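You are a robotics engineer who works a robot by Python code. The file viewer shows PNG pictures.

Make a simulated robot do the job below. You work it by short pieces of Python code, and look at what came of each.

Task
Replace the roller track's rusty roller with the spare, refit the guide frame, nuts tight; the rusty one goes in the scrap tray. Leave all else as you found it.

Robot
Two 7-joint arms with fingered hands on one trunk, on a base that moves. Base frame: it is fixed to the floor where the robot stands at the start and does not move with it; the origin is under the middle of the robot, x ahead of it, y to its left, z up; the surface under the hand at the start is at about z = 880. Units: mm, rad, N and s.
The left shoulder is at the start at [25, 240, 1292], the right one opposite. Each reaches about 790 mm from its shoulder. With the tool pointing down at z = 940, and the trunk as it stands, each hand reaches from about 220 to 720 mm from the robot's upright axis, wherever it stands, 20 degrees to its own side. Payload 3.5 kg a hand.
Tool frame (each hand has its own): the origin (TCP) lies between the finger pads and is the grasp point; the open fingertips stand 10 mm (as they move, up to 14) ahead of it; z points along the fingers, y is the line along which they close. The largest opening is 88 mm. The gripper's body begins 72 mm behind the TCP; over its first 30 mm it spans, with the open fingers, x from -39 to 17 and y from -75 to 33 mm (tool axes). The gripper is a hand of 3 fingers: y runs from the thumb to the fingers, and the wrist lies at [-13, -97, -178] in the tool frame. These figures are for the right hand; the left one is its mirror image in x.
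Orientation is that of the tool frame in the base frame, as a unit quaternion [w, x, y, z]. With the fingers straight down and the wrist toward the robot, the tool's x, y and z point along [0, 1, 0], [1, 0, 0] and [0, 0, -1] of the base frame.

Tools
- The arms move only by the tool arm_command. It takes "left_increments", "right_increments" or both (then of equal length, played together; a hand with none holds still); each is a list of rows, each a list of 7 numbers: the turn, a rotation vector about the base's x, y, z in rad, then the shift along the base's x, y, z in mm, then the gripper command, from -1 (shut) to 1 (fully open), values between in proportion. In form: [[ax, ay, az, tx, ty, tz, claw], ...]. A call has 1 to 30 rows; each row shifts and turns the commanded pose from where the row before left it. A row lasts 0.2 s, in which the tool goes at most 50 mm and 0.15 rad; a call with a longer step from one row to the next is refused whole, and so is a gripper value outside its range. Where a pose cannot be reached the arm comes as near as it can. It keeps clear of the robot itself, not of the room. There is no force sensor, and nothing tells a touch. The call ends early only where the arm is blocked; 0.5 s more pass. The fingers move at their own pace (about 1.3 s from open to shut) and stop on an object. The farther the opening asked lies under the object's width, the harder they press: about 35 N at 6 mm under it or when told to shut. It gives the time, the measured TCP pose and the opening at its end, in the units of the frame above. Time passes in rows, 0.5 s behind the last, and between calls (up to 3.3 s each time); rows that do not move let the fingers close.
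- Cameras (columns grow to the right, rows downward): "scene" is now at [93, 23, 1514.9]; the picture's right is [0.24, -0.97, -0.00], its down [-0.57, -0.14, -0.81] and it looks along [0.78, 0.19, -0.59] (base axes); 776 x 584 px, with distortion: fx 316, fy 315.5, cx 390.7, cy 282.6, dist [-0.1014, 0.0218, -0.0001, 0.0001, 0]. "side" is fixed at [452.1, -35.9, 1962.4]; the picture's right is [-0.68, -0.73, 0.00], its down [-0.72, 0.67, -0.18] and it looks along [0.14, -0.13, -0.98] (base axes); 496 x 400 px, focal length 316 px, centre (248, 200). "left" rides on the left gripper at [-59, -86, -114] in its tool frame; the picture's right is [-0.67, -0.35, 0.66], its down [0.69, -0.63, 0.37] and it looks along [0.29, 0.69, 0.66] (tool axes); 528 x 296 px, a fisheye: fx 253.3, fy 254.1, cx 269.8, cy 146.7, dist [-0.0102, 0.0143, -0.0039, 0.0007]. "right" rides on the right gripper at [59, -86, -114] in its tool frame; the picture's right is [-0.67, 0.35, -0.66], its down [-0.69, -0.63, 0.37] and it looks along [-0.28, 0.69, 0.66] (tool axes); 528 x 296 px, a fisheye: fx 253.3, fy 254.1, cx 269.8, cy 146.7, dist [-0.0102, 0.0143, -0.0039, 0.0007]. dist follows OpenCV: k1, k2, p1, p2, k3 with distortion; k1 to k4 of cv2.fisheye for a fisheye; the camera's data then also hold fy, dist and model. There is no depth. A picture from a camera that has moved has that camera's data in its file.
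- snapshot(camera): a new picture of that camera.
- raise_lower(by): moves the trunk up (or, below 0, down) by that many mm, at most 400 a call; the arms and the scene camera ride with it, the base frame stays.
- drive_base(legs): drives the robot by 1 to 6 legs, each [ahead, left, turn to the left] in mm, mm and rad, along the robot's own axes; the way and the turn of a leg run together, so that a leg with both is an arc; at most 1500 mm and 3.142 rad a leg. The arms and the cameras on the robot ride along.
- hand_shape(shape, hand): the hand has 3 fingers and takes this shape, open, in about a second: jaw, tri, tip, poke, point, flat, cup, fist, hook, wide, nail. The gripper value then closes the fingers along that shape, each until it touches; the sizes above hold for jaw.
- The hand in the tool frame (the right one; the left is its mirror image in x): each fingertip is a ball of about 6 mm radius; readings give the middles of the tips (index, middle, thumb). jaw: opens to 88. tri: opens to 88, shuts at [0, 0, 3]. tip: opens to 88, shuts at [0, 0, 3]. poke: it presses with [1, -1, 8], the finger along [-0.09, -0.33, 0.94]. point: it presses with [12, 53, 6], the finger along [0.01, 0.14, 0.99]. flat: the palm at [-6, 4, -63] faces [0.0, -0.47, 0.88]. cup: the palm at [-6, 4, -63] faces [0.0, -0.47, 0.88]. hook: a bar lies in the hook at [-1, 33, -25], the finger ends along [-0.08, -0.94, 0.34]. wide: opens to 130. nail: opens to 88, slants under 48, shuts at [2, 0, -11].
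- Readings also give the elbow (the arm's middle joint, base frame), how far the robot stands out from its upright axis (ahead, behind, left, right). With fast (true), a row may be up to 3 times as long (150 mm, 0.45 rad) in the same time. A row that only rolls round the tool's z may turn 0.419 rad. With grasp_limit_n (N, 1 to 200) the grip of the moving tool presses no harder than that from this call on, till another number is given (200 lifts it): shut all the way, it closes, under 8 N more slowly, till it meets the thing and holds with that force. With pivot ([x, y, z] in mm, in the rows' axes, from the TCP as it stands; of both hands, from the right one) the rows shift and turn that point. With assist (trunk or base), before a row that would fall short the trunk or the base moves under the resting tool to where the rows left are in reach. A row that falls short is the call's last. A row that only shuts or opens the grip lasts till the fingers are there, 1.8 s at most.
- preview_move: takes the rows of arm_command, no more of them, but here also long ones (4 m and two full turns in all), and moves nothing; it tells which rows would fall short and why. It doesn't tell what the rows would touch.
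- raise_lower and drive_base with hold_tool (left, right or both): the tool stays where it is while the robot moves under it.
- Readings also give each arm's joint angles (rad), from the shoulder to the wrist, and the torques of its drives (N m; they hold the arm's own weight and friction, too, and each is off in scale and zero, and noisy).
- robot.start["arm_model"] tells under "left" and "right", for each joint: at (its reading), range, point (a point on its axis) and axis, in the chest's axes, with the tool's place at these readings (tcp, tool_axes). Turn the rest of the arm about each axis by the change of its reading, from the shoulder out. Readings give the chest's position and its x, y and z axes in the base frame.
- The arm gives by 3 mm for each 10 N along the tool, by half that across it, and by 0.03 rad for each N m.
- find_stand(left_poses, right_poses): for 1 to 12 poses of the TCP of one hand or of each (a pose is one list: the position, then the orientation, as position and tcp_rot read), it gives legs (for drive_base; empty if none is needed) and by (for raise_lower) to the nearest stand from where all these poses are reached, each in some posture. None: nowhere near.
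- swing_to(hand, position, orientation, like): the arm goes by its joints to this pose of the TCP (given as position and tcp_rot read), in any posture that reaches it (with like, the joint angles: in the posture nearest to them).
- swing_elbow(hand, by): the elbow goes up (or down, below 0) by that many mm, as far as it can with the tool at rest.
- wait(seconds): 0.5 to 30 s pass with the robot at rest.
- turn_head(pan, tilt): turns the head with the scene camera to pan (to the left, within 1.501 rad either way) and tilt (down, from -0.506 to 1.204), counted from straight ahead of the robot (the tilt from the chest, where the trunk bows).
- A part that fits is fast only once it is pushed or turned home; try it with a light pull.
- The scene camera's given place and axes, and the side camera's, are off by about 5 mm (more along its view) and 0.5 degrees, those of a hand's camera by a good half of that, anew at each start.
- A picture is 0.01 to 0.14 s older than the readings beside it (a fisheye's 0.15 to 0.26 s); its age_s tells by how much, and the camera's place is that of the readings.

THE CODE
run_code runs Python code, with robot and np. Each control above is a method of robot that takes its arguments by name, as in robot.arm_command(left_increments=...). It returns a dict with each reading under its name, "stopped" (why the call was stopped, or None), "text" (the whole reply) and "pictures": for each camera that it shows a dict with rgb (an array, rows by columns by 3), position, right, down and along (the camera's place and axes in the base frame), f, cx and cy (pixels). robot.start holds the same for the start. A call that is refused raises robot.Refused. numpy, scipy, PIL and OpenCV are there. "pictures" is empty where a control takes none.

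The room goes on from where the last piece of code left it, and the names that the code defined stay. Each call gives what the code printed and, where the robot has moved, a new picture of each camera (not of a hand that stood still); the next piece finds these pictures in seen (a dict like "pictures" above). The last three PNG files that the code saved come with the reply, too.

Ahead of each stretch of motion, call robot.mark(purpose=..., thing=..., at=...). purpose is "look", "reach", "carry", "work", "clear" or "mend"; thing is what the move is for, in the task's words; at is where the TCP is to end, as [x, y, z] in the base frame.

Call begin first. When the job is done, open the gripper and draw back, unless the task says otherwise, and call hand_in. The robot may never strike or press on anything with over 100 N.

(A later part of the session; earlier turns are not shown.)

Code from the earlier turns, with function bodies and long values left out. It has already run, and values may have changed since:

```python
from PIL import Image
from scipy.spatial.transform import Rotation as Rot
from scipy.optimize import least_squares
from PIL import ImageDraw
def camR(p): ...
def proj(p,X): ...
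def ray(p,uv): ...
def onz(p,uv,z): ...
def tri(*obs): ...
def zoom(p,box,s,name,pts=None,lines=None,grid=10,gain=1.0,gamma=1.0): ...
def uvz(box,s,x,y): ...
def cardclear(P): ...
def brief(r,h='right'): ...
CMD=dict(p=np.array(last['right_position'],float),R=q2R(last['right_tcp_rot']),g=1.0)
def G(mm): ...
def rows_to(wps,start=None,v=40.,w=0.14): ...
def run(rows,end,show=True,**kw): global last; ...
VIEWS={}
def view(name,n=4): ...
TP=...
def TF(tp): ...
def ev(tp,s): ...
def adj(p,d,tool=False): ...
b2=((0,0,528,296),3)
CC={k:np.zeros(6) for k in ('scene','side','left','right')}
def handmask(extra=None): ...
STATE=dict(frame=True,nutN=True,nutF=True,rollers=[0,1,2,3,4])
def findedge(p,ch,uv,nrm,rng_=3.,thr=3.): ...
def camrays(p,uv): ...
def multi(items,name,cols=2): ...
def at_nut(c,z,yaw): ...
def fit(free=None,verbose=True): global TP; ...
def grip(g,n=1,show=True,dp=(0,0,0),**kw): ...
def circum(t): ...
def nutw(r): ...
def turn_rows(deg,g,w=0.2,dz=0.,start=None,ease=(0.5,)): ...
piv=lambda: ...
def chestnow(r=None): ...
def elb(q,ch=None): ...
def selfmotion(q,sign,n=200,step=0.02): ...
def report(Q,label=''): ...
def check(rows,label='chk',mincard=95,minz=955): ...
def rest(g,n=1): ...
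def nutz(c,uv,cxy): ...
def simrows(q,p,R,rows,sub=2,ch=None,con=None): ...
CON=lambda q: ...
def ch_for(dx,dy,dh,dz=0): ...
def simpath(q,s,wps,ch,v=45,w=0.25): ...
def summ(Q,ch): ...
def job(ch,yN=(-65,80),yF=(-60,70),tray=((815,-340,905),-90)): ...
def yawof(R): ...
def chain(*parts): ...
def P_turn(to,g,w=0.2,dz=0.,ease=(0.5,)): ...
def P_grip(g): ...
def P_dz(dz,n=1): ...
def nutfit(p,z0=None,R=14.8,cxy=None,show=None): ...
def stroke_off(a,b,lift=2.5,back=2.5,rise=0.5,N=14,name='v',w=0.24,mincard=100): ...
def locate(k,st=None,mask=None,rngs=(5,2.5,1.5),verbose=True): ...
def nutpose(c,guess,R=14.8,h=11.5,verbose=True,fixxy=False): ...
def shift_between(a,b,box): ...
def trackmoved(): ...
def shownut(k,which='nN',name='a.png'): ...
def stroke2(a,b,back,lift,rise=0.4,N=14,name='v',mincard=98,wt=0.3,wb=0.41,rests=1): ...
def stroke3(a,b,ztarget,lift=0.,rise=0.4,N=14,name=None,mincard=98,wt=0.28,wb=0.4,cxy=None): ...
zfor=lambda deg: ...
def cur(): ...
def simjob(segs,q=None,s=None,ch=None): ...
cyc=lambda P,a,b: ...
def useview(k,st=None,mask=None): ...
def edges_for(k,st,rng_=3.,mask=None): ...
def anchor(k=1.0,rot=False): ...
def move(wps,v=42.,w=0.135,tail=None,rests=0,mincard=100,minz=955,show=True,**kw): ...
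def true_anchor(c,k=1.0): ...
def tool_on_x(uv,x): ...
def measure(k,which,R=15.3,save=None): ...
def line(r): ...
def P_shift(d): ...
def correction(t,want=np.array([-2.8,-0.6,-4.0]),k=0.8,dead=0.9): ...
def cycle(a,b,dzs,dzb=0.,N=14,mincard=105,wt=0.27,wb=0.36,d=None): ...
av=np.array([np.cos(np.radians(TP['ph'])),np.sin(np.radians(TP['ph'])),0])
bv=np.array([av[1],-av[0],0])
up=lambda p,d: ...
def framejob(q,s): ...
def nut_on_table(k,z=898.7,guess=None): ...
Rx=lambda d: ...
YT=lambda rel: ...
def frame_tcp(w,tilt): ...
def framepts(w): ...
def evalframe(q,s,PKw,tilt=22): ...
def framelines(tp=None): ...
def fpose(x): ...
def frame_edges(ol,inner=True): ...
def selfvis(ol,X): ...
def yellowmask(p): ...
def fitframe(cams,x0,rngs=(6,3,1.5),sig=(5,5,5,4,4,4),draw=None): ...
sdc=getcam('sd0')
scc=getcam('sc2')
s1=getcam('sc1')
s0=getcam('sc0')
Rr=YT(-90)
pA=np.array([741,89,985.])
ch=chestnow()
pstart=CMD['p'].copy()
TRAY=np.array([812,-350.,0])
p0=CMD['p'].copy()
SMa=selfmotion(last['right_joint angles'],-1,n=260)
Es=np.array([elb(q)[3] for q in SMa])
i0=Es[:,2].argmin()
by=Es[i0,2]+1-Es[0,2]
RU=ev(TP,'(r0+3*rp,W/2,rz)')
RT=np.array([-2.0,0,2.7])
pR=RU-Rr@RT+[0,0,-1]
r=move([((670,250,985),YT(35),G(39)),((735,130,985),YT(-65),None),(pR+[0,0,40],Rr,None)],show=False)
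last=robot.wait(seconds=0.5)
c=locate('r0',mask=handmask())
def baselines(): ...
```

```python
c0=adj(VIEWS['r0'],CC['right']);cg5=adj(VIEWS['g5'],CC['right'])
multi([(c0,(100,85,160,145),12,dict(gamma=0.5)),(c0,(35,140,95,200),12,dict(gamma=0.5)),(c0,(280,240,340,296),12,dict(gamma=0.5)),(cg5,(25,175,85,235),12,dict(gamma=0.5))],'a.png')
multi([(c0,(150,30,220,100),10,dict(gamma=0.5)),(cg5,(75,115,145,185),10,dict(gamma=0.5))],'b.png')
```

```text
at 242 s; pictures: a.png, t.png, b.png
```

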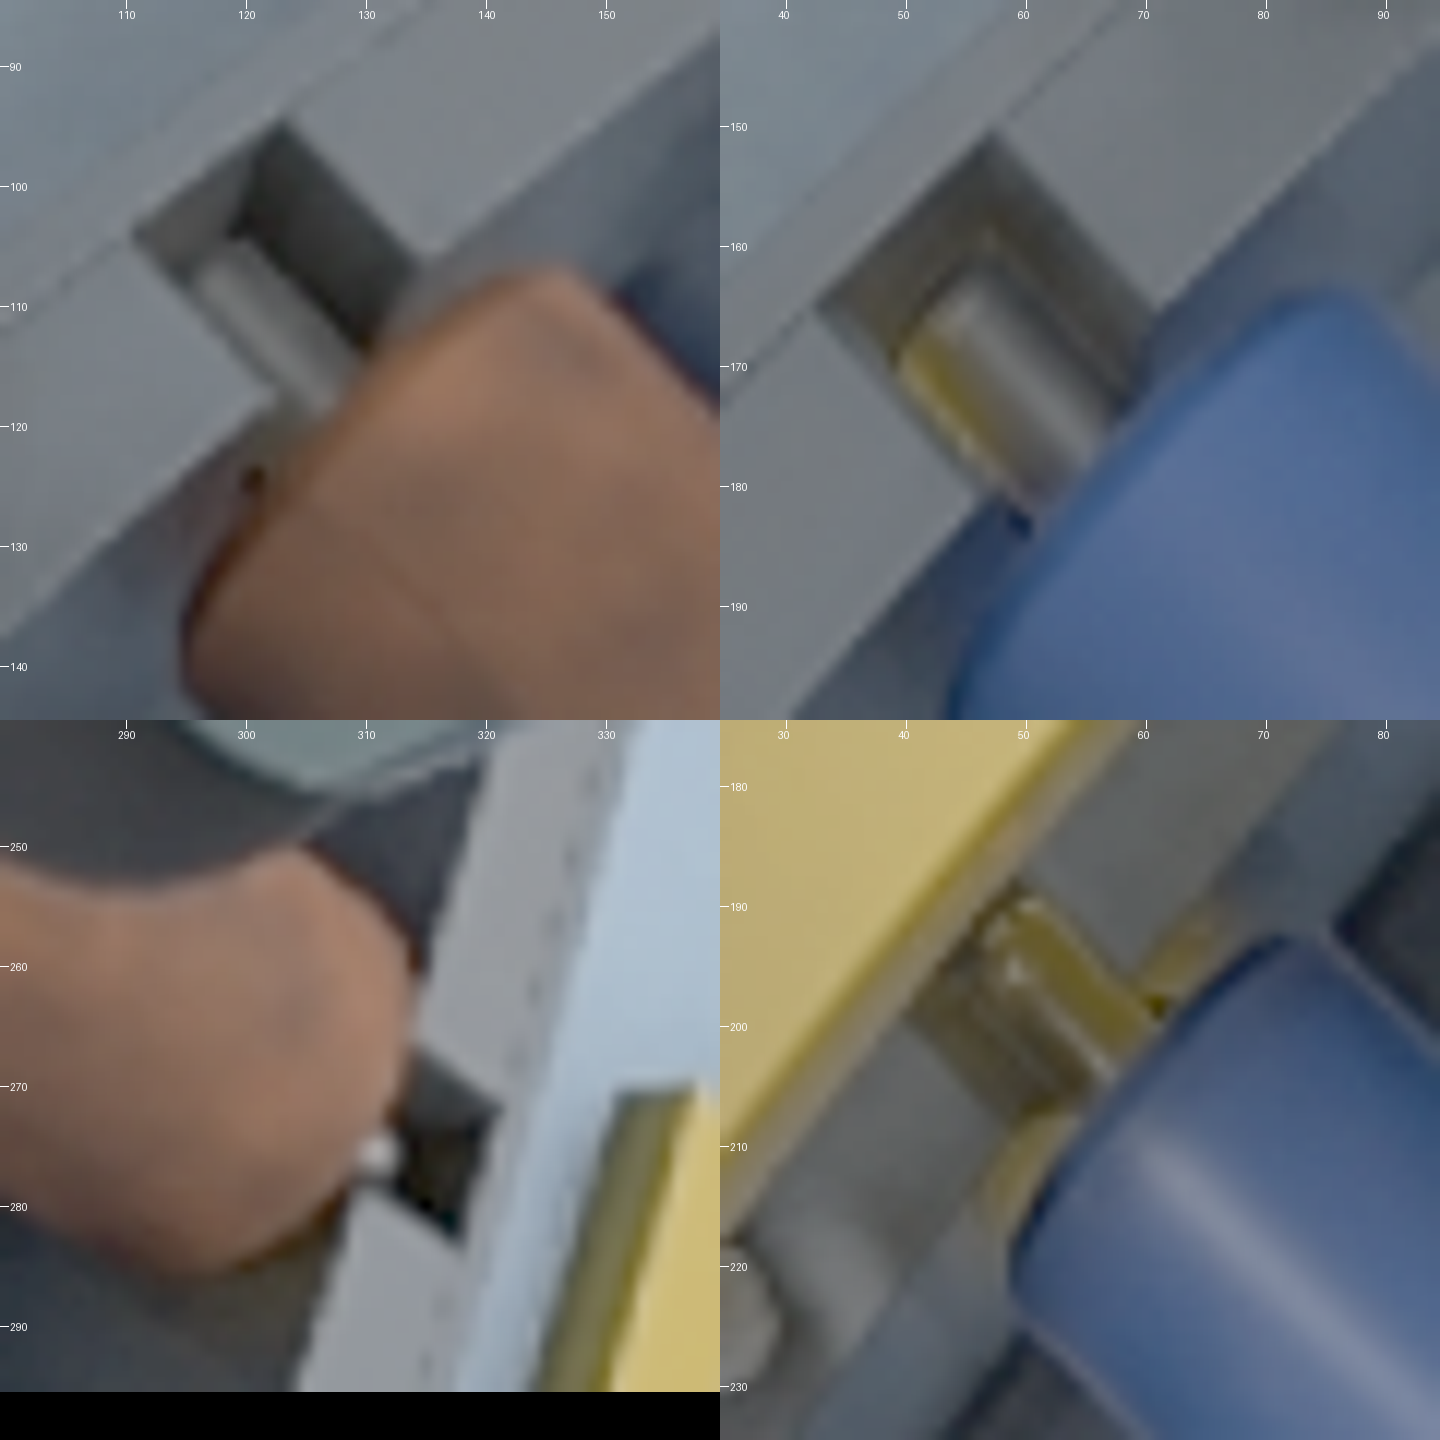

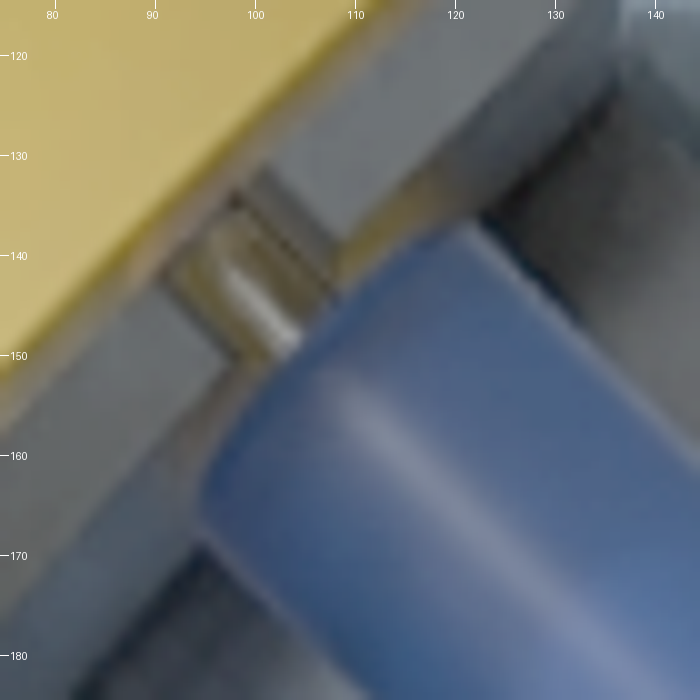

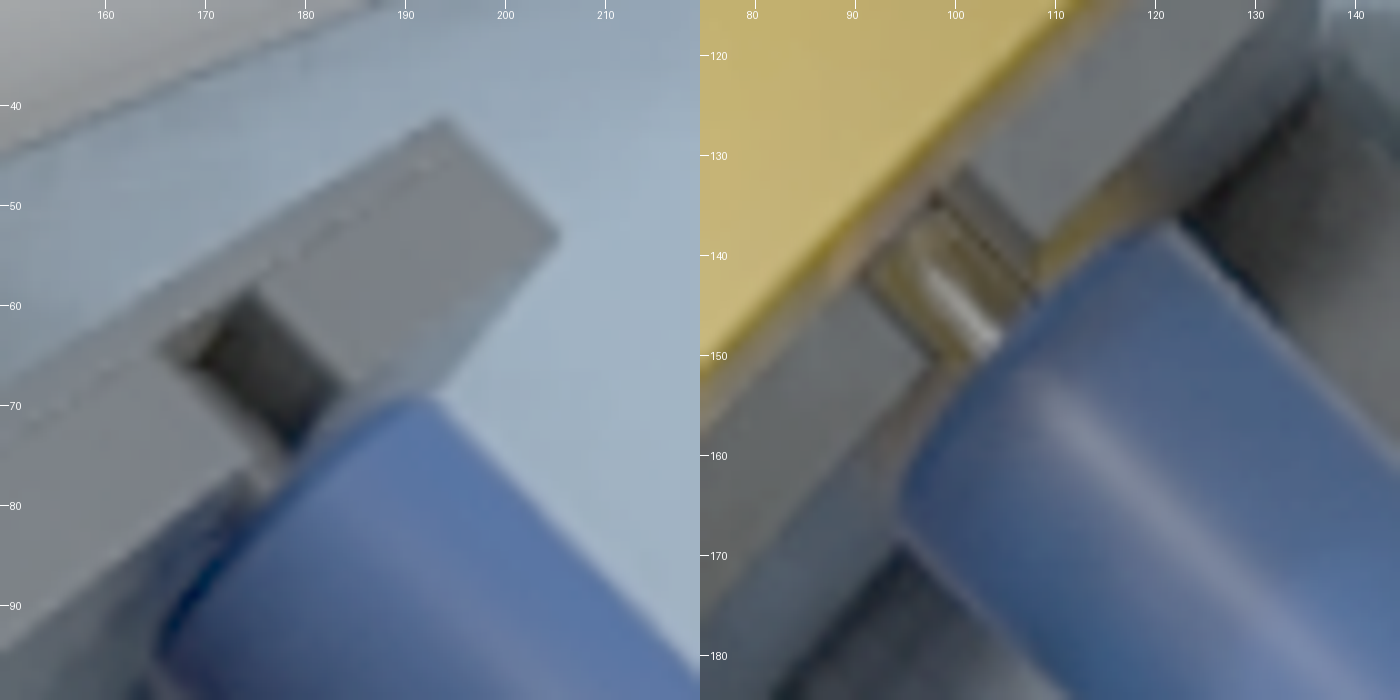

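```python
def U(box,x,y,s=12): return uvz((box[0],box[1],0,0),s,x,y)
PC=[((3,-1,'Fo'),U((100,85),132,236)),((3,1,'Fo'),U((100,85),283,120)),((3,-1,'Fi'),U((100,85),277,400)),((3,1,'Fi'),U((100,85),424,268)),
((2,-1,'Fo'),U((35,140),95,307)),((2,1,'Fo'),U((35,140),273,133)),((2,-1,'Fi'),U((35,140),261,495)),((2,1,'Fi'),U((35,140),439,315)),
((3,1,'Ni'),U((280,240),413,324)),((3,1,'No'),U((280,240),505,388)),((3,-1,'No'),U((280,240),465,530)),((3,-1,'Ni'),U((280,240),357,462)),
((4,-1,'Fo'),U((150,30),158,345,10)),((4,1,'Fo'),U((150,30),254,284,10)),((4,-1,'Fi'),U((150,30),250,465,10)),((4,1,'Fi'),U((150,30),352,385,10))]
F=TF(TP);p=VIEWS['r0']
def pk(i,sg,w,s,d,rp): return F(150+(i-2)*rp+sg*s,{'Fo':200+d,'Fi':200,'Ni':20,'No':20-d}[w],TP['H'])
def res(x):
    c=adj(p,CC['right']+x[:6]);r=[(proj(c,pk(*k,*x[6:9]))[0]-uv)/0.4 for k,uv in PC]
    r+=[(proj(c,F(300,220,TP['H']))[0]-U((150,30),441,117,10))/0.4,(proj(c,F(300,200,TP['H']))[0]-U((150,30),562,236,10))/0.4,x[:6]/np.array([3,3,3,.4,.4,.4])]
    return np.concatenate(r)
s=least_squares(res,np.r_[np.zeros(6),6.5,15,56.2]);print(s.x,'cost',s.cost);print(s.fun.round(1))
cr=adj(p,CC['right']+s.x[:6]);PS,PD,RP=s.x[6:9]
def tcp_of(c,p):
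    c0=adj(p,CC['right']);Q=camR(c).T@camR(c0);return c['position']+Q@(p['tcp']-c0['position']),Q@p['R']
tt,RR=tcp_of(cr,p);print('tcp true',tt,'-cmd',tt-CMD['p'],'rot vs cmd',np.degrees(Rot.from_matrix(RR@CMD['R'].T).as_rotvec()))
# rollers by silhouettes
def cyl_edges(c,a,b,r,ch,mask,rg):
    o=c['position'];ax=(b-a)/np.linalg.norm(b-a);d=(o-a)-ax*((o-a)@ax);D=np.linalg.norm(d);d/=D;s_=np.cross(ax,d);out=[]
    for sg in(-1,1):
        off=r*(d*r/D+sg*s_*np.sqrt(1-(r/D)**2));X=np.linspace(a+off,b+off,50);uv=proj(c,X);t=proj(c,X+ax*.5)-uv;t/=np.linalg.norm(t,axis=1)[:,None];nr=np.stack([-t[:,1],t[:,0]],1)
        Hh,Ww=c['rgb'].shape[:2];ok=(uv[:,0]>5)&(uv[:,0]<Ww-5)&(uv[:,1]>5)&(uv[:,1]<Hh-5)
        if mask is not None: ok&=mask[np.clip(uv[:,1].round().astype(int),0,Hh-1),np.clip(uv[:,0].round().astype(int),0,Ww-1)]==0
        if ok.sum()>1:
            q,ok2=findedge(c,ch,uv[ok],nr[ok],rg);out.append(q[ok2])
    return np.vstack(out) if out else np.zeros((0,2))
def cyl_res(c,a,b,r,D):
    o=c['position'];ax=(b-a)/np.linalg.norm(b-a);m=np.cross(D,ax);mn=np.linalg.norm(m,axis=1);return (np.abs(m@(a-o))/mn-r)*mn/np.linalg.norm(np.cross(a-o,ax))*c['f']
obs=[]
for i,chn in ((1,'b'),(2,'b'),(3,'r'),(4,'b')):
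    u=150+(i-2)*RP;q=cyl_edges(cr,F(u,35,TP['rz']),F(u,188,TP['rz']),15.6,chn,handmask(),4);obs.append((i,np.array([ray(cr,v) for v in q])))
s2=least_squares(lambda y:np.concatenate([cyl_res(cr,F(150+(i-2)*RP+y[2],0,y[0]),F(150+(i-2)*RP+y[2],220,y[0]),y[1],D) for i,D in obs]),[28,15.6,0],loss='cauchy',f_scale=0.4);print('rz,rr,du',s2.x,'axis z',TP['oz']+s2.x[0])
```

```text
[ 2.433  3.1    1.401 -0.651  0.422 -0.376  5.879 11.883 55.732] cost 68.28291922060892
[-0.7  0.5  0.2 -0.1  0.1 -0.4  0.8  0.9 -1.1 -0.9 -0.8 -1.  -0.2  0.6 -0.8  0.2 -1.1 -2.2 -0.2 -0.6 -0.7  0.1  1.  -0.  -0.1  2.5 -0.2  2.3  3.1 -0.5  0.6
  3.  -4.1 -6.9  3.9  2.1  0.8  1.   0.5 -1.6  1.1 -0.9]
tcp true [742.515  86.197 955.085] -cmd [-0.636 -2.974  1.107] rot vs cmd [-0.077 -0.679  0.389]
rz,rr,du [29.831 15.692  0.867] axis z 914.3203550999193
at 242 s; pictures: none, as the robot has not moved
```

```python
def pk(i,sg,w,y): return F(y['uc']+(i-2)*y['rp']+sg*y['s'],{'Fo':220-y['vi']+y['d'],'Fi':220-y['vi'],'Ni':y['vi'],'No':y['vi']-y['d']}[w],y['H'])
BP=dict(s=5.9,d=12.,rp=56.3,vi=20.,vo=0.,ue=300.,H=TP['H'],rz=29.,rr=15.65,uc=150.3);bk=list(BP)
stud_top=uvz(*b2,277,329)
def res(x):
    c=adj(p,CC['right']+x[:6]);y=dict(zip(bk,x[6:]));r=[(proj(c,pk(*k,y))[0]-uv)/0.4 for k,uv in PC]
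    r+=[(proj(c,F(y['ue'],220-y['vo'],y['H']))[0]-U((150,30),441,117,10))/0.4,(proj(c,F(y['ue'],220-y['vi'],y['H']))[0]-U((150,30),562,236,10))/0.4,x[:6]/np.array([2,2,2,.25,.25,.25])]
    for i,D in obs:
        Dc=D@camR(cr).T@camR(c);u=y['uc']+(i-2)*y['rp'];r.append(cyl_res(c,F(u,0,y['rz']),F(u,220,y['rz']),y['rr'],Dc)/0.4/np.sqrt(len(D)/6))
    r.append([(y['rp']-56.3)/0.2,(y['H']-TP['H'])/1,(y['uc']-150.3)/0.5,(y['ue']-300.3)/1.5])
    return np.concatenate(r)
s=least_squares(res,np.r_[np.zeros(6),list(BP.values())],loss='soft_l1');BP=dict(zip(bk,s.x[6:]));print(s.x[:6],{k:round(float(v),2) for k,v in BP.items()},'cost',s.cost);print(s.fun[:42].round(1))
cr=adj(p,CC['right']+s.x[:6]);tt,RR=tcp_of(cr,p);print('tcp true',tt,'-cmd',tt-CMD['p'],'rot vs cmd',np.degrees(Rot.from_matrix(RR@CMD['R'].T).as_rotvec()))
O_=F(0,0,0);MT=np.array([F(1,0,0)-O_,F(0,1,0)-O_,F(0,0,1)-O_]);tr=lambda X:MT@(np.array(X)-O_)
print('stud top at w=64.5',tr(onz(cr,stud_top,TP['oz']+64.5)),'model',TP['nFu'],TP['nFv'])
u3=BP['uc']+BP['rp']
def vcirc(u,v,w,r): return [F(u+r*np.cos(t),v,w+r*np.sin(t)) for t in np.linspace(0,2*np.pi,33)]
Lz=[vcirc(u3,v,BP['rz'],BP['rr']) for v in (23,197)]+[vcirc(u3,v,BP['rz'],4) for v in (10,210)]+[vcirc(u3-BP['rp'],v,BP['rz'],r_) for v,r_ in ((197,15.6),(210,4))]
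multi([(cr,(100,85,160,155),10,dict(gamma=0.5,lines=Lz)),(cr,(35,140,95,210),10,dict(gamma=0.5,lines=Lz)),(cr,(270,230,330,296),10,dict(gamma=0.5,lines=Lz))],'a.png',3)
```

```text
[ 1.083 -1.294 -1.396  0.141  0.081  0.017] {'s': 5.93, 'd': 11.8, 'rp': 56.26, 'vi': 16.91, 'vo': 1.01, 'ue': 300.19, 'H': 40.55, 'rz': 30.33, 'rr': 15.86, 'uc': 150.3} cost 22.921726291380782
[-0.5  0.1  0.1 -0.7 -0.3 -1.4  0.1 -0.3  1.2 -0.3  0.9 -0.5  1.5  0.1  0.3 -0.3 -0.1 -0.9 -0.2 -0.1 -0.6 -0.1  2.2  0.6 -0.8  0.9 -1.   0.5  1.9 -2.4 -0.7
  0.9  0.2 -0.2  0.1  1.   0.5 -0.6 -0.7  0.6  0.3  0.1]
tcp true [744.926  87.637 957.789] -cmd [ 1.774 -1.534  3.812] rot vs cmd [0.134 0.161 0.003]
stud top at w=64.5 [178.432 211.663  64.5  ] model 177.70946512093312 209.80975032346373
at 242 s; pictures: t.png, a.png
```

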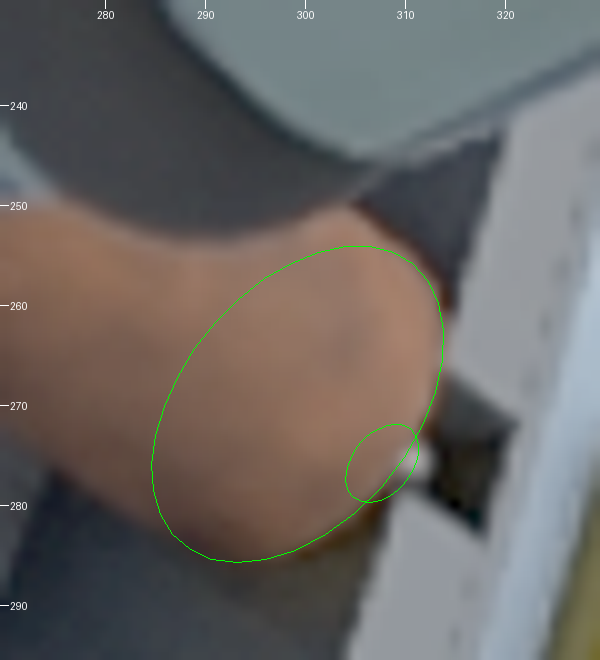

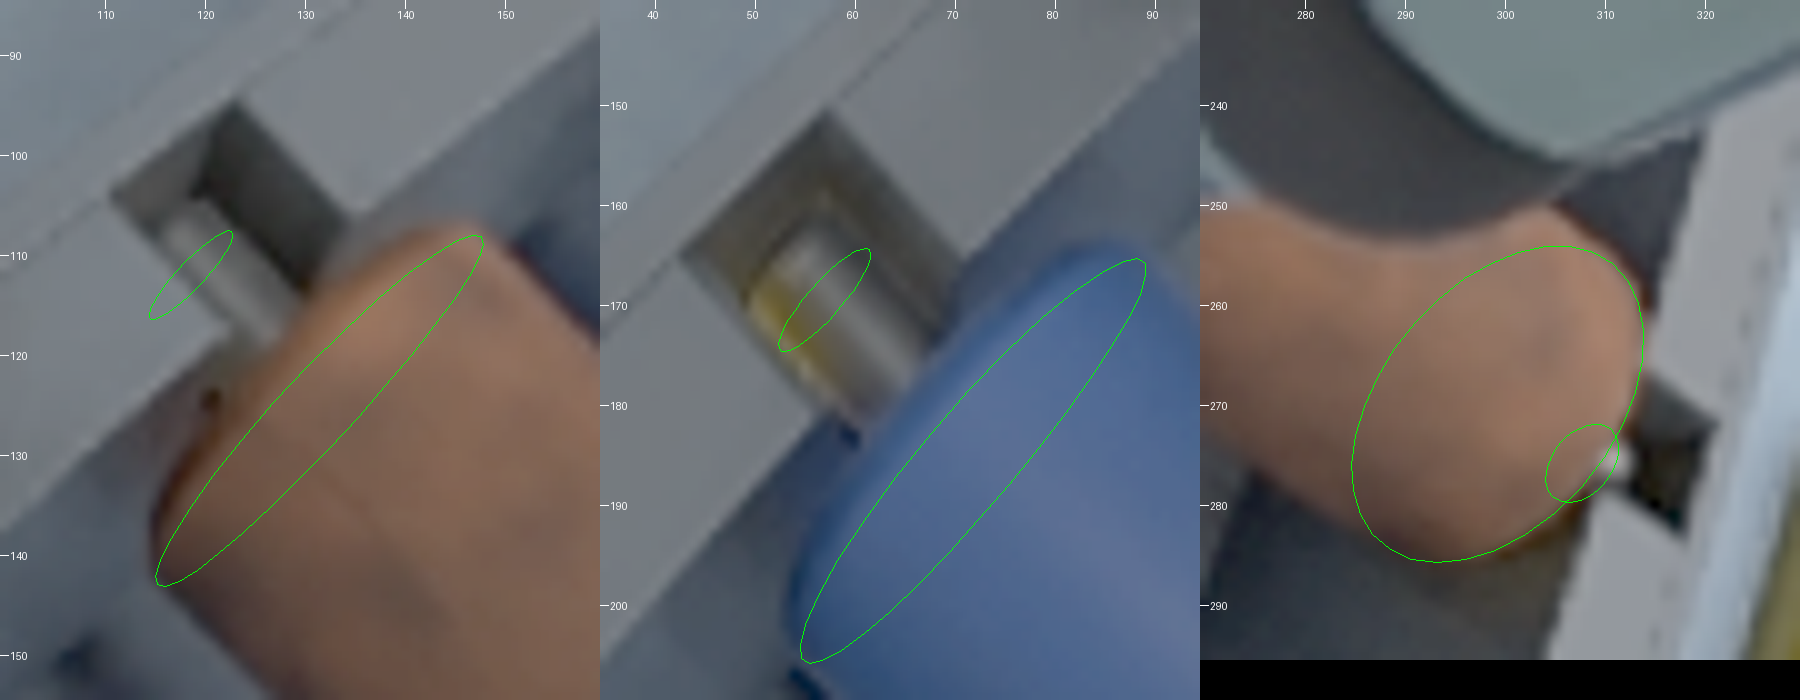

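```python
CMD['p']=CMD['p']+np.array([1.6,-1.7,2.8])
RU=F(u3,110,BP['rz']-0.5);pR=RU-Rr@RT+[0,0,-0.8];print(RU,pR)
rows,end=rows_to([(pR+[0,0,26],None,None,14),(pR+[0,0,6],None,None,10),(pR,None,None,6)])
check(rows);r=run(rows,end,show=False);last=robot.wait(seconds=0.5);brief(last);print(np.array(last['right_position'])-CMD['p'])
p=view('r1',6);c0=adj(p,CC['right'])
zoom(c0,(0,0,528,296),3,'a.png',gamma=0.55,grid=20,lines=[vcirc(u3,v,BP['rz'],16) for v in (20.5,199.5)]+[[pk(i,sg,a,BP),pk(i,sg,b,BP)] for i in (2,3,4) for sg in(-1,1) for a,b in(('Fi','Fo'),('Ni','No'))],pts=p['tcp']+p['tips']@p['R'].T)
```

```text
[740.93   89.49  914.319] [742.87   89.977 916.219]
chk card 360 elbow zmin 1058 elbow0 [ 430.  129. 1067.] elbow1 [ 427.  119. 1059.] limit margin j6 0.71
t 244.0 stopped None pos [741.2, 92.3, 913.6] gap 37.1
 yaw(rel) -90.16 z axis [-0.002 -0.002 -1.   ] elbow [427.3, 118.3, 1059.2]
 q [0.543, 0.346, 1.492, 1.386, -0.407, -2.101, 2.103] tau [5.96, 9.14, -1.48, 3.78, -0.5, -0.19, 0.02]
 tips [[4.7, 26.8, 4.0], [-9.2, 24.1, 3.2], [0.9, -25.8, 3.7]] base [76.6, -73.0, 1.604] chest [79.1, -92.8, 1290.4]
[-1.67   2.323 -2.619]
at 244 s; pictures: scene, right, side, a.png
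```

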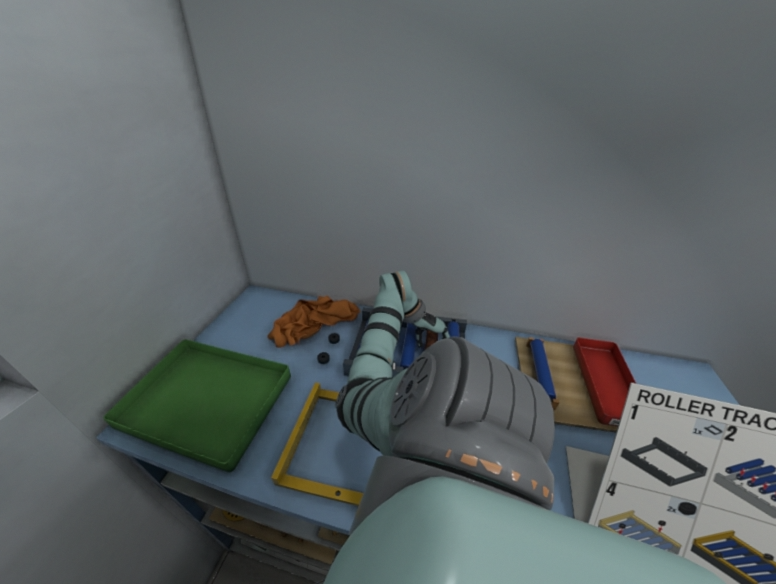

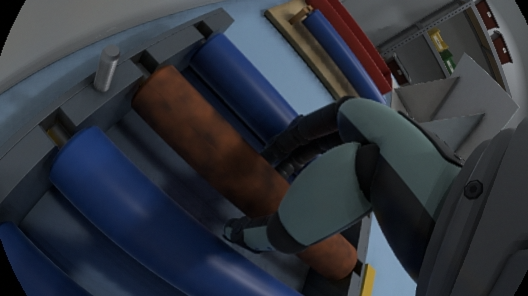

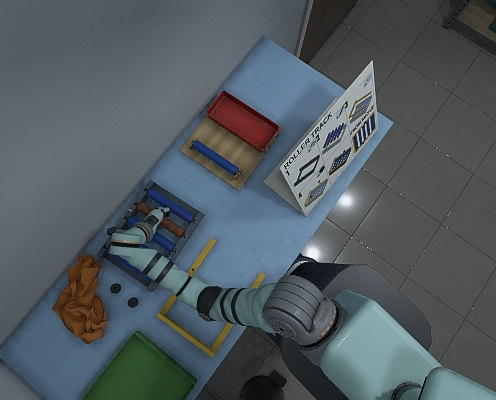

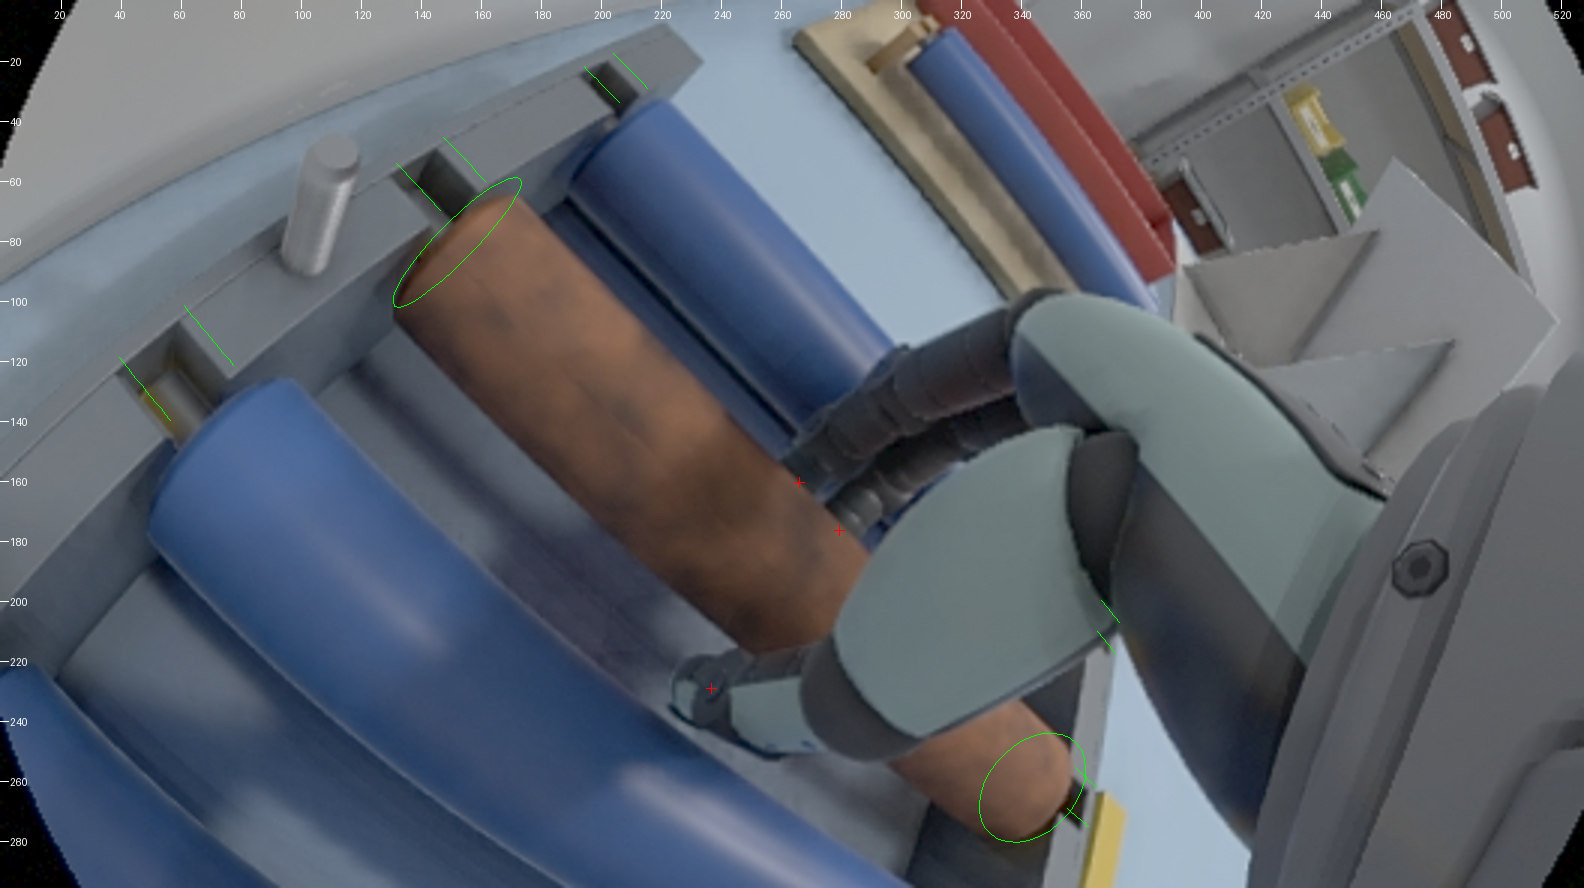

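```python
def line_edges(c,a,b,ch,mask,rg,thr=1.5,N=None,vis=None):
    ax=(b-a)/np.linalg.norm(b-a);Lp=np.linalg.norm(np.diff(proj(c,[a,b]),axis=0));N=N or int(np.clip(Lp/2.5,3,40))
    X=np.linspace(a,b,N);uv=proj(c,X);t=proj(c,X+ax*.5)-uv;t/=np.linalg.norm(t,axis=1)[:,None];nr=np.stack([-t[:,1],t[:,0]],1)
    Hh,Ww=c['rgb'].shape[:2];ok=(uv[:,0]>5)&(uv[:,0]<Ww-5)&(uv[:,1]>5)&(uv[:,1]<Hh-5)&(np.hypot(uv[:,0]-269.8,uv[:,1]-146.7)<270)
    if mask is not None: ok&=mask[np.clip(uv[:,1].round().astype(int),0,Hh-1),np.clip(uv[:,0].round().astype(int),0,Ww-1)]==0
    if ok.sum()<2: return np.zeros((0,2))
    q,ok2=findedge(c,ch,uv[ok],nr[ok],rg,thr=thr);return q[ok2]
def locate_base(k,rollers={1:'b',2:'b',4:'b'},mask=None,d0=None,rngs=(6,3,1.5,1.2),draw=None,pockets=(1,2,3,4)):
    p=VIEWS[k];mask=handmask() if mask is None else mask;d=np.zeros(6) if d0 is None else np.array(d0,float);y=BP;H=y['H']
    for it,rg in enumerate(rngs):
        c=adj(p,CC['right']+d);Ls=[];Cs=[]
        for i,chn in rollers.items():
            u=y['uc']+(i-2)*y['rp'];a,b=F(u,32,y['rz']),F(u,190,y['rz']);q=cyl_edges(c,a,b,y['rr'],chn,mask,rg)
            if len(q)>3: Cs.append((a,b,q,camrays(c,q)))
        segs=[]
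        for i in range(5):
            u=y['uc']+(i-2)*y['rp']
            if i in pockets:
                for v0,v1 in ((220-y['vi'],220-y['vi']+y['d']),(y['vi'],y['vi']-y['d'])):
                    sg=np.sign(v1-v0);segs.append((F(u-y['s']+1.5,v1,H),F(u+y['s']-1.5,v1,H),0))
                    if it>0:
                        for s_ in(-1,1): segs.append((F(u+s_*y['s'],v0+2.5*sg,H),F(u+s_*y['s'],v1-1.5*sg,H),0))
            if i<4 and it>0: segs.append((F(u+20,220-y['vi'],H),F(u+y['rp']-20,220-y['vi'],H),0))
        segs+=[(F(190,220-y['vo'],H),F(297,220-y['vo'],H),1),(F(y['ue'],205,H),F(y['ue'],217,H),1),(F(100,y['vo'],H),F(297,y['vo'],H),1)]
        for a,b,kind in segs:
            q=line_edges(c,a,b,'b' if kind else 'l',mask,rg)
            if len(q)>=2: Ls.append((a,b,q,camrays(c,q)))
        def res(d,raw=False):
            c=adj(p,CC['right']+d);Rc=camR(c);o=c['position'];r=[]
            for a,b,q,D in Ls:
                nn=np.cross(a-o,b-o);nn/=np.linalg.norm(nn);e=D@Rc@nn*c['f'];r.append(e if raw else e/0.4/np.sqrt(max(1,len(q)/3)))
            for a,b,q,D in Cs:
                e=cyl_res(c,a,b,y['rr'],D@Rc);r.append(e if raw else e/0.4/np.sqrt(max(1,len(q)/8)))
            return r if raw else np.concatenate(r+[d/np.array([2.5,2.5,2.5,.2,.2,.2])])
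        s=least_squares(res,d,loss='cauchy',f_scale=1.5);d=s.x
    c=adj(p,CC['right']+d);c['tcp_t'],c['R_t']=tcp_of(c,p);c['d']=d
    print(k,'cost %.1f'%s.cost,'tcp in track',tr(c['tcp_t']).round(1),'-cmd',(c['tcp_t']-p['cmd']['p']).round(1),'-reading',(c['tcp_t']-p['tcp']).round(1),'rot-cmd',np.degrees(Rot.from_matrix(c['R_t']@p['cmd']['R'].T).as_rotvec()).round(2))
    if draw:
        zoom(c,(0,0,400,296),4,draw,gamma=0.55,grid=20);im=Image.open(draw);dr=ImageDraw.Draw(im)
        for (a,b,q,D),e in zip(Ls+Cs,res(d,True)):
            for (u,v),ee in zip(q,e): X_,Y_=(u+.5)*4,(v+.5)*4;dr.ellipse([X_-1.5,Y_-1.5,X_+1.5,Y_+1.5],fill=(0,255,0) if abs(ee)<.7 else (255,0,0))
        im.save(draw)
    return c
c=locate_base('r0',{1:'b',2:'b',3:'r',4:'b'});c=locate_base('r1',{1:'b',2:'b',3:'r',4:'b'},draw='a.png')
```

```text
r0 cost 24.5 tcp in track [209.3 113.4  73.3] -cmd [ 1.7 -1.6  3.8] -reading [0.4 0.2 1.9] rot-cmd [ 0.12  0.26 -0.02]
r1 cost 26.9 tcp in track [204.7 111.1  31.6] -cmd [-1.3  1.6 -0.1] -reading [ 0.4 -0.8  2.5] rot-cmd [ 0.07  0.2  -0.02]
at 244 s; pictures: a.png
```

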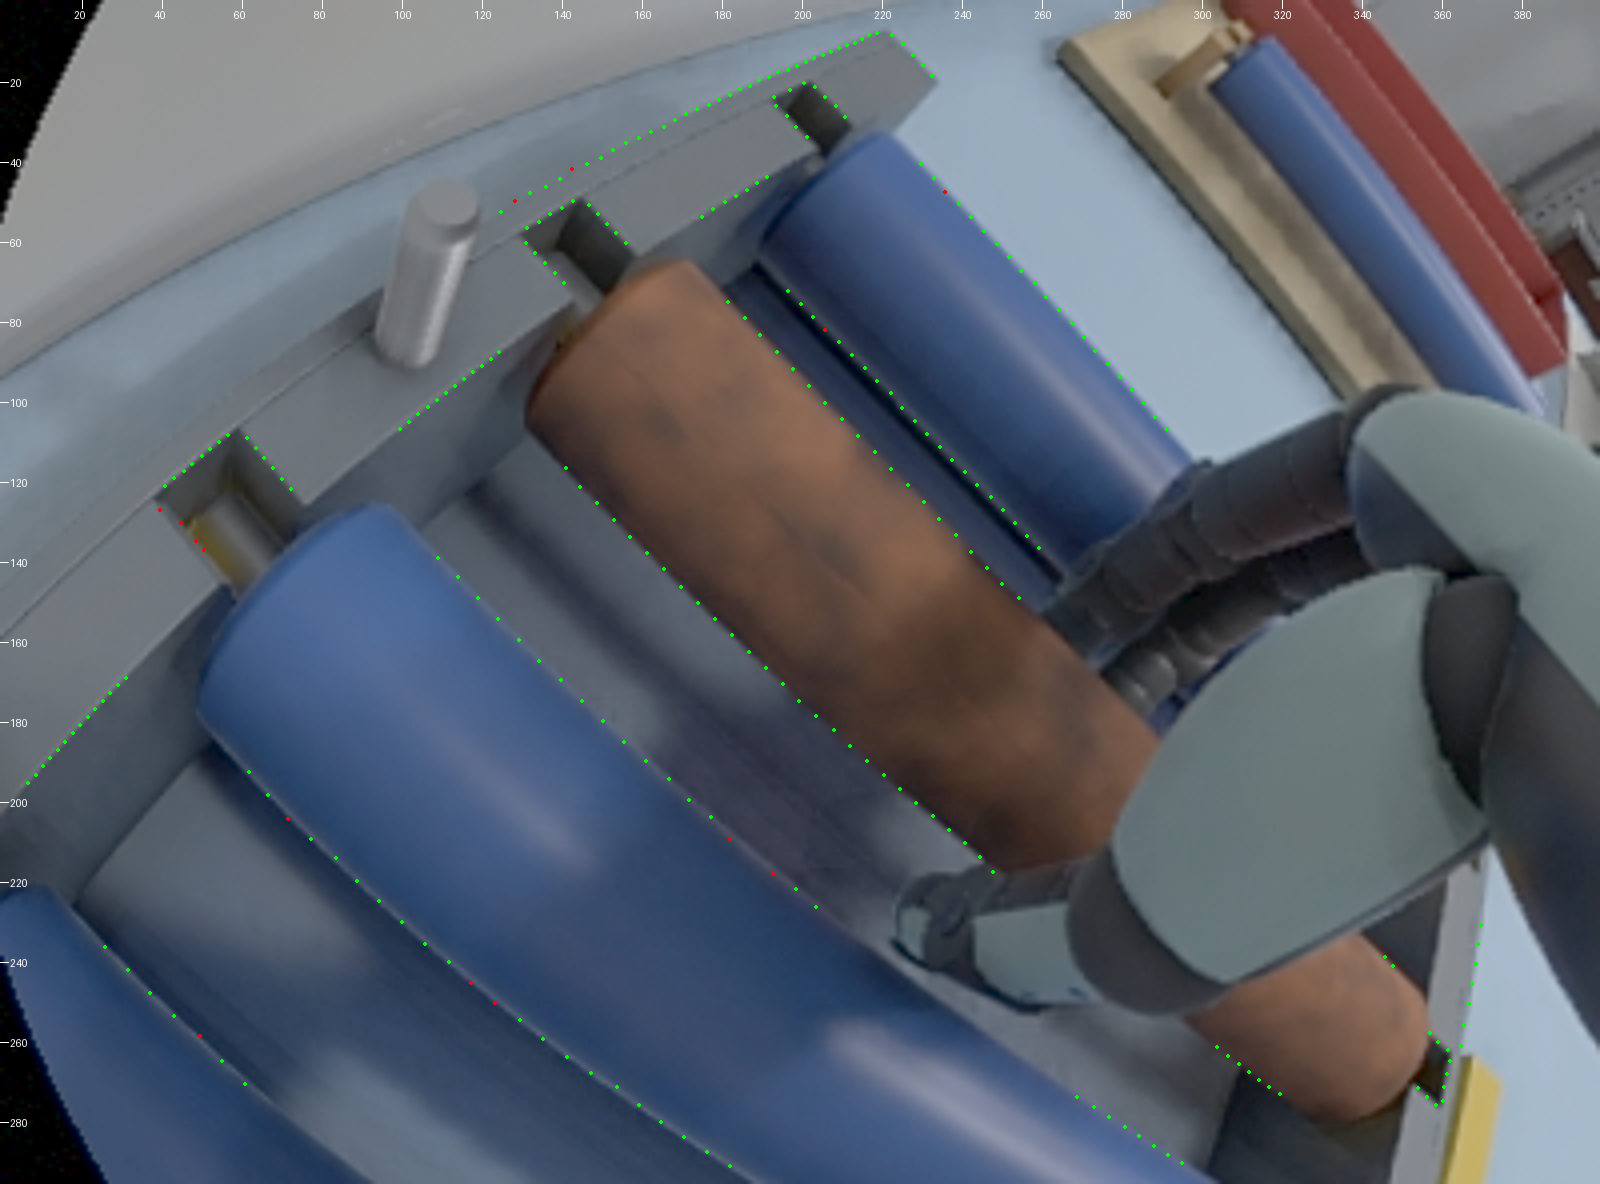

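```python
CMD['p']=CMD['p']+np.array([-1.3,1.6,-1.3])
rows,end=chain(P_shift(1.7*bv+0.5*av),P_grip(-1));r=run(rows,end,grasp_limit_n=20)
view('r2',4);c=locate_base('r2',{1:'b',2:'b',3:'r',4:'b'});R2=dict(c=c,cmd=dict(CMD))
robot.mark(purpose='carry',thing='rusty roller',at=[742,90,945])
rows,end=chain(P_dz(6,2),P_dz(22,3));r=run(rows,end,show=False);last=robot.wait(seconds=0.5);brief(last)
view('r3',6);c=locate_base('r3',{1:'b',2:'b'},mask=handmask([(110,60),(180,40),(380,250),(340,296),(280,280)]),pockets=(1,2,4),draw='a.png')
```

```text
t 246.2 stopped None pos [742.4, 89.4, 913.0] gap 22.4
 yaw(rel) -90.16 z axis [-0.002 -0.002 -1.   ] elbow [427.0, 118.3, 1056.6]
 q [0.541, 0.347, 1.494, 1.389, -0.405, -2.101, 2.098] tau [7.14, 9.45, -2.48, 4.41, -0.46, -0.18, 0.02]
 tips [[4.7, 17.9, 2.9], [-9.8, 17.1, 2.9], [-0.6, -20.2, 2.0]] base [76.6, -73.0, 1.604] chest [79.6, -93.2, 1290.4]
 cmd [742.468  90.05  914.919] err [-0.068 -0.65  -1.919] [-0.128  0.1    0.055]
r2 cost 33.8 tcp in track [208.4 112.1  30.7] -cmd [ 1.  -1.8  0.2] -reading [ 1.  -1.1  2.1] rot-cmd [0.11 0.13 0.05]
t 248.1 stopped None pos [743.3, 90.4, 941.9] gap 22.4
 yaw(rel) -90.16 z axis [-0.002 -0.    -1.   ] elbow [428.8, 127.1, 1063.7]
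 q [0.578, 0.361, 1.496, 1.452, -0.421, -2.154, 2.056] tau [6.89, 9.92, -2.43, 4.04, -0.44, -0.1, 0.03]
 tips [[4.7, 17.9, 2.9], [-9.8, 17.1, 2.9], [-0.6, -20.2, 2.0]] base [76.6, -73.0, 1.604] chest [79.5, -93.1, 1290.4]
r3 cost 12.0 tcp in track [207.2 112.7  59.4] -cmd [ 1.2 -0.5  1. ] -reading [ 0.4 -0.9  2. ] rot-cmd [0.17 0.3  0.04]
at 248 s; pictures: scene, right, side, a.png
```

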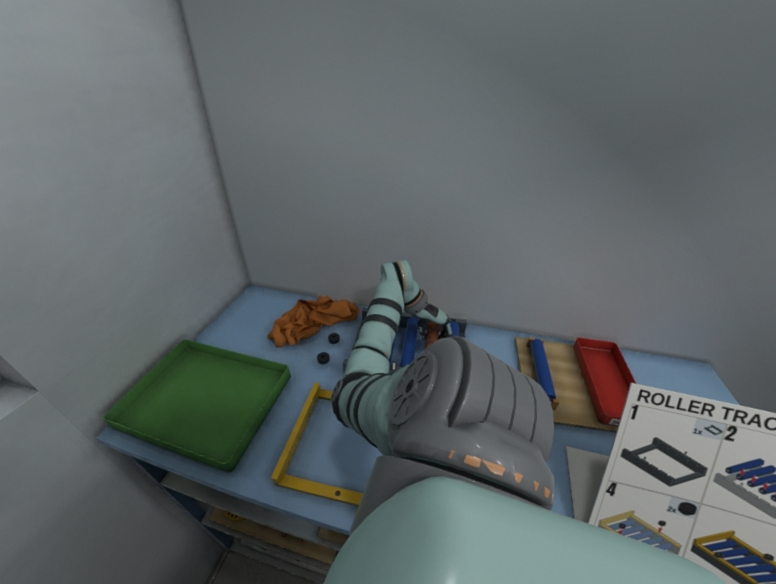

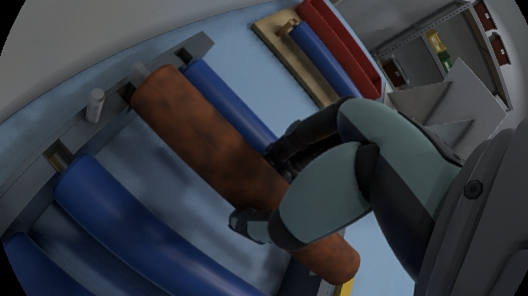

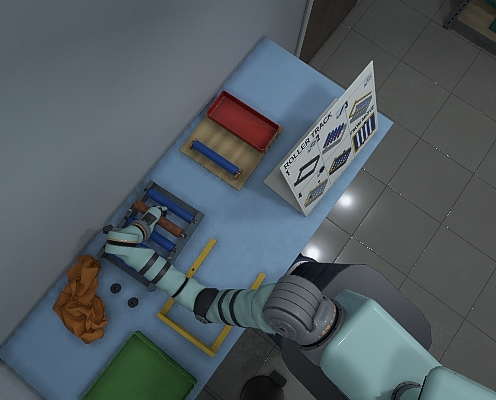

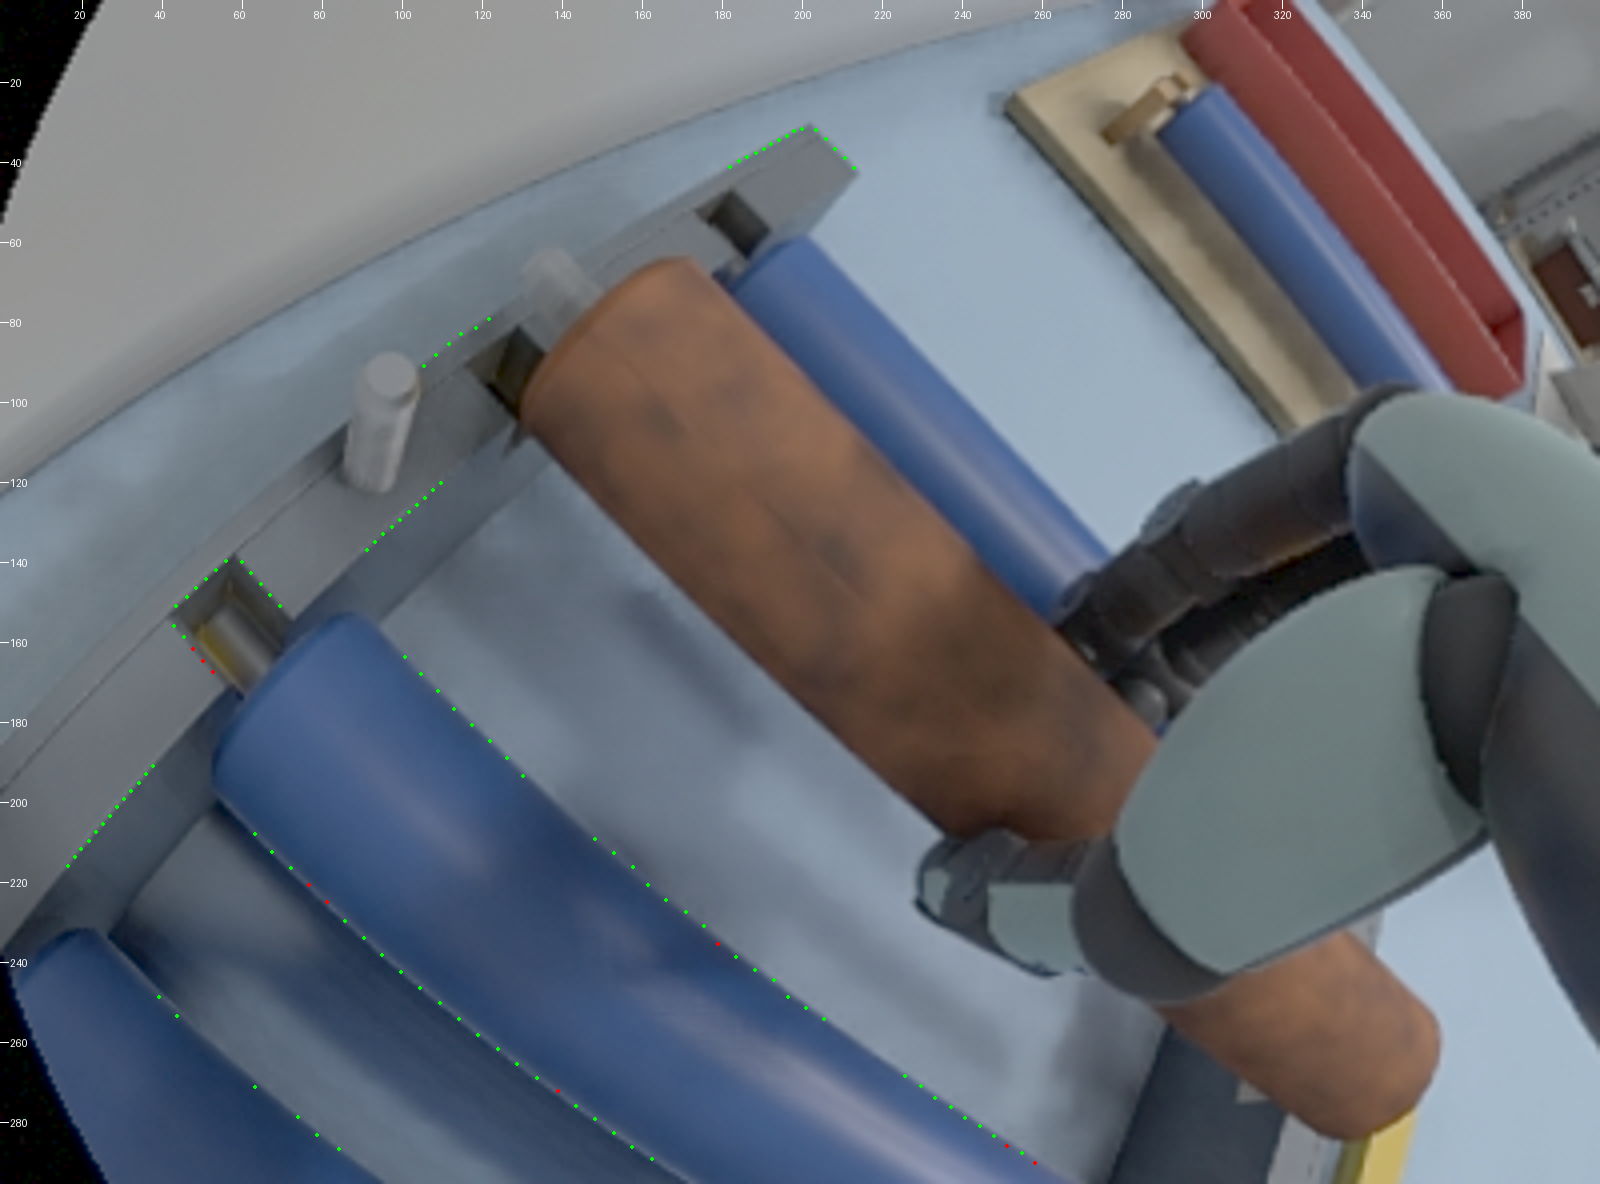

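```python
A=lambda *u:np.array(u,float)
cr0=locate_base('r0',{1:'b',2:'b',3:'r',4:'b'});cr3=c
for nme,o in {'rim far-left':[(sdc,A(207,112.5)),(scc,A(576.5,338)),(s1,A(360.5,286.5))],'rim far-right':[(sdc,A(223,90.5)),(scc,A(614.5,342.5)),(s1,A(388,277.8))],
 'rim near-left':[(sdc,A(260.5,150)),(scc,A(604.5,415.5))],'floor far-left':[(sdc,A(209.5,115)),(scc,A(580.3,347)),(s1,A(366,292.5))],'floor far-right':[(sdc,A(224,96)),(scc,A(610,351)),(s1,A(387,285))],
 'board far-left':[(sdc,A(179,149.5)),(scc,A(515,336.7)),(cr3,A(252,24.5))]}.items(): print(nme,*tri(*o))
print('near-right',onz(sdc,(278.5,126),925),'near-left',onz(sdc,(260.5,150.5),925))
# spare by silhouettes in several cameras
def fitcyl(cams,a,b,r=15.86,rngs=(4,2,1.5),ch='b',lim=(0.08,0.92)):
    a,b=np.array(a,float),np.array(b,float)
    for rg in rngs:
        ob=[]
        for c,m,w in cams:
            q=cyl_edges(c,a+(b-a)*lim[0],a+(b-a)*lim[1],r,ch,m,rg if c.get('model')=='fisheye' else min(rg,2));ob.append((c,w,np.array([ray(c,u) for u in q])))
        ax=(b-a)/np.linalg.norm(b-a);e1=np.cross(ax,[0,0,1.]);e1/=np.linalg.norm(e1);e2=np.cross(e1,ax)
        ends=lambda x:(a+e1*x[0]+e2*x[1],b+e1*x[2]+e2*x[3])
        s=least_squares(lambda x:np.concatenate([cyl_res(c,*ends(x),r,D)*w/np.sqrt(max(1,len(D)/20)) for c,w,D in ob if len(D)]+[x/30]),np.zeros(4),loss='cauchy',f_scale=0.4);a,b=ends(s.x)
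    return a,b
sa,sb=fitcyl([(sdc,None,1),(s0,None,1),(s1,None,1),(cr0,handmask(),1),(cr3,handmask(),1)],[687,-207.5,920],[862,-170.5,920]);print('spare',sa,sb,np.degrees(np.arctan2(*(sb-sa)[1::-1])))
def rcirc(cn,ax,r):
    e1=np.cross(ax,[0,0,1.]);e1/=np.linalg.norm(e1);e2=np.cross(e1,ax);return [cn+r*(e1*np.cos(t)+e2*np.sin(t)) for t in np.linspace(0,2*np.pi,33)]
ax=(sb-sa)/np.linalg.norm(sb-sa);Lz=[rcirc(sa,ax,15.9),rcirc(sb,ax,15.9)]
multi([(cr3,(265,5,325,55),10,dict(gamma=0.6,lines=Lz)),(sdc,(183,133,247,183),10,dict(gamma=0.6,lines=Lz))],'a.png')
```

```text
r0 cost 24.5 tcp in track [209.3 113.4  73.3] -cmd [ 1.7 -1.6  3.8] -reading [0.4 0.2 1.9] rot-cmd [ 0.12  0.26 -0.02]
rim far-left [ 912.313 -275.512  929.597] [array([-0.5,  0.4]), array([ 0.5, -0.1]), array([0.4, 0.1])]
rim far-right [ 935.859 -375.643  928.713] [array([-0.1,  0.1]), array([-0.3,  0. ]), array([ 0.3, -0.2])]
rim near-left [ 685.145 -324.983  918.79 ] [array([ 0.6, -0.3]), array([-1.2, -0.5])]
floor far-left [ 909.104 -289.169  904.718] [array([ 1.2, -0.8]), array([-1.4, -0.5]), array([-0.5,  0.2])]
floor far-right [ 928.549 -371.771  903.864] [array([-0. ,  0.2]), array([-0.8, -0.7]), array([0.8, 0.1])]
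board far-left [ 894.858 -119.099  887.502] [array([-0.3, -0. ]), array([0. , 0.5]), array([ 0.4, -0.5])]
near-right [ 704.783 -427.982  925.   ] near-left [ 683.13  -319.629  925.   ]
spare [ 686.884 -206.951  917.847] [ 862.11  -171.021  916.753] 11.587959195298167
at 248 s; pictures: t.png, a.png
```

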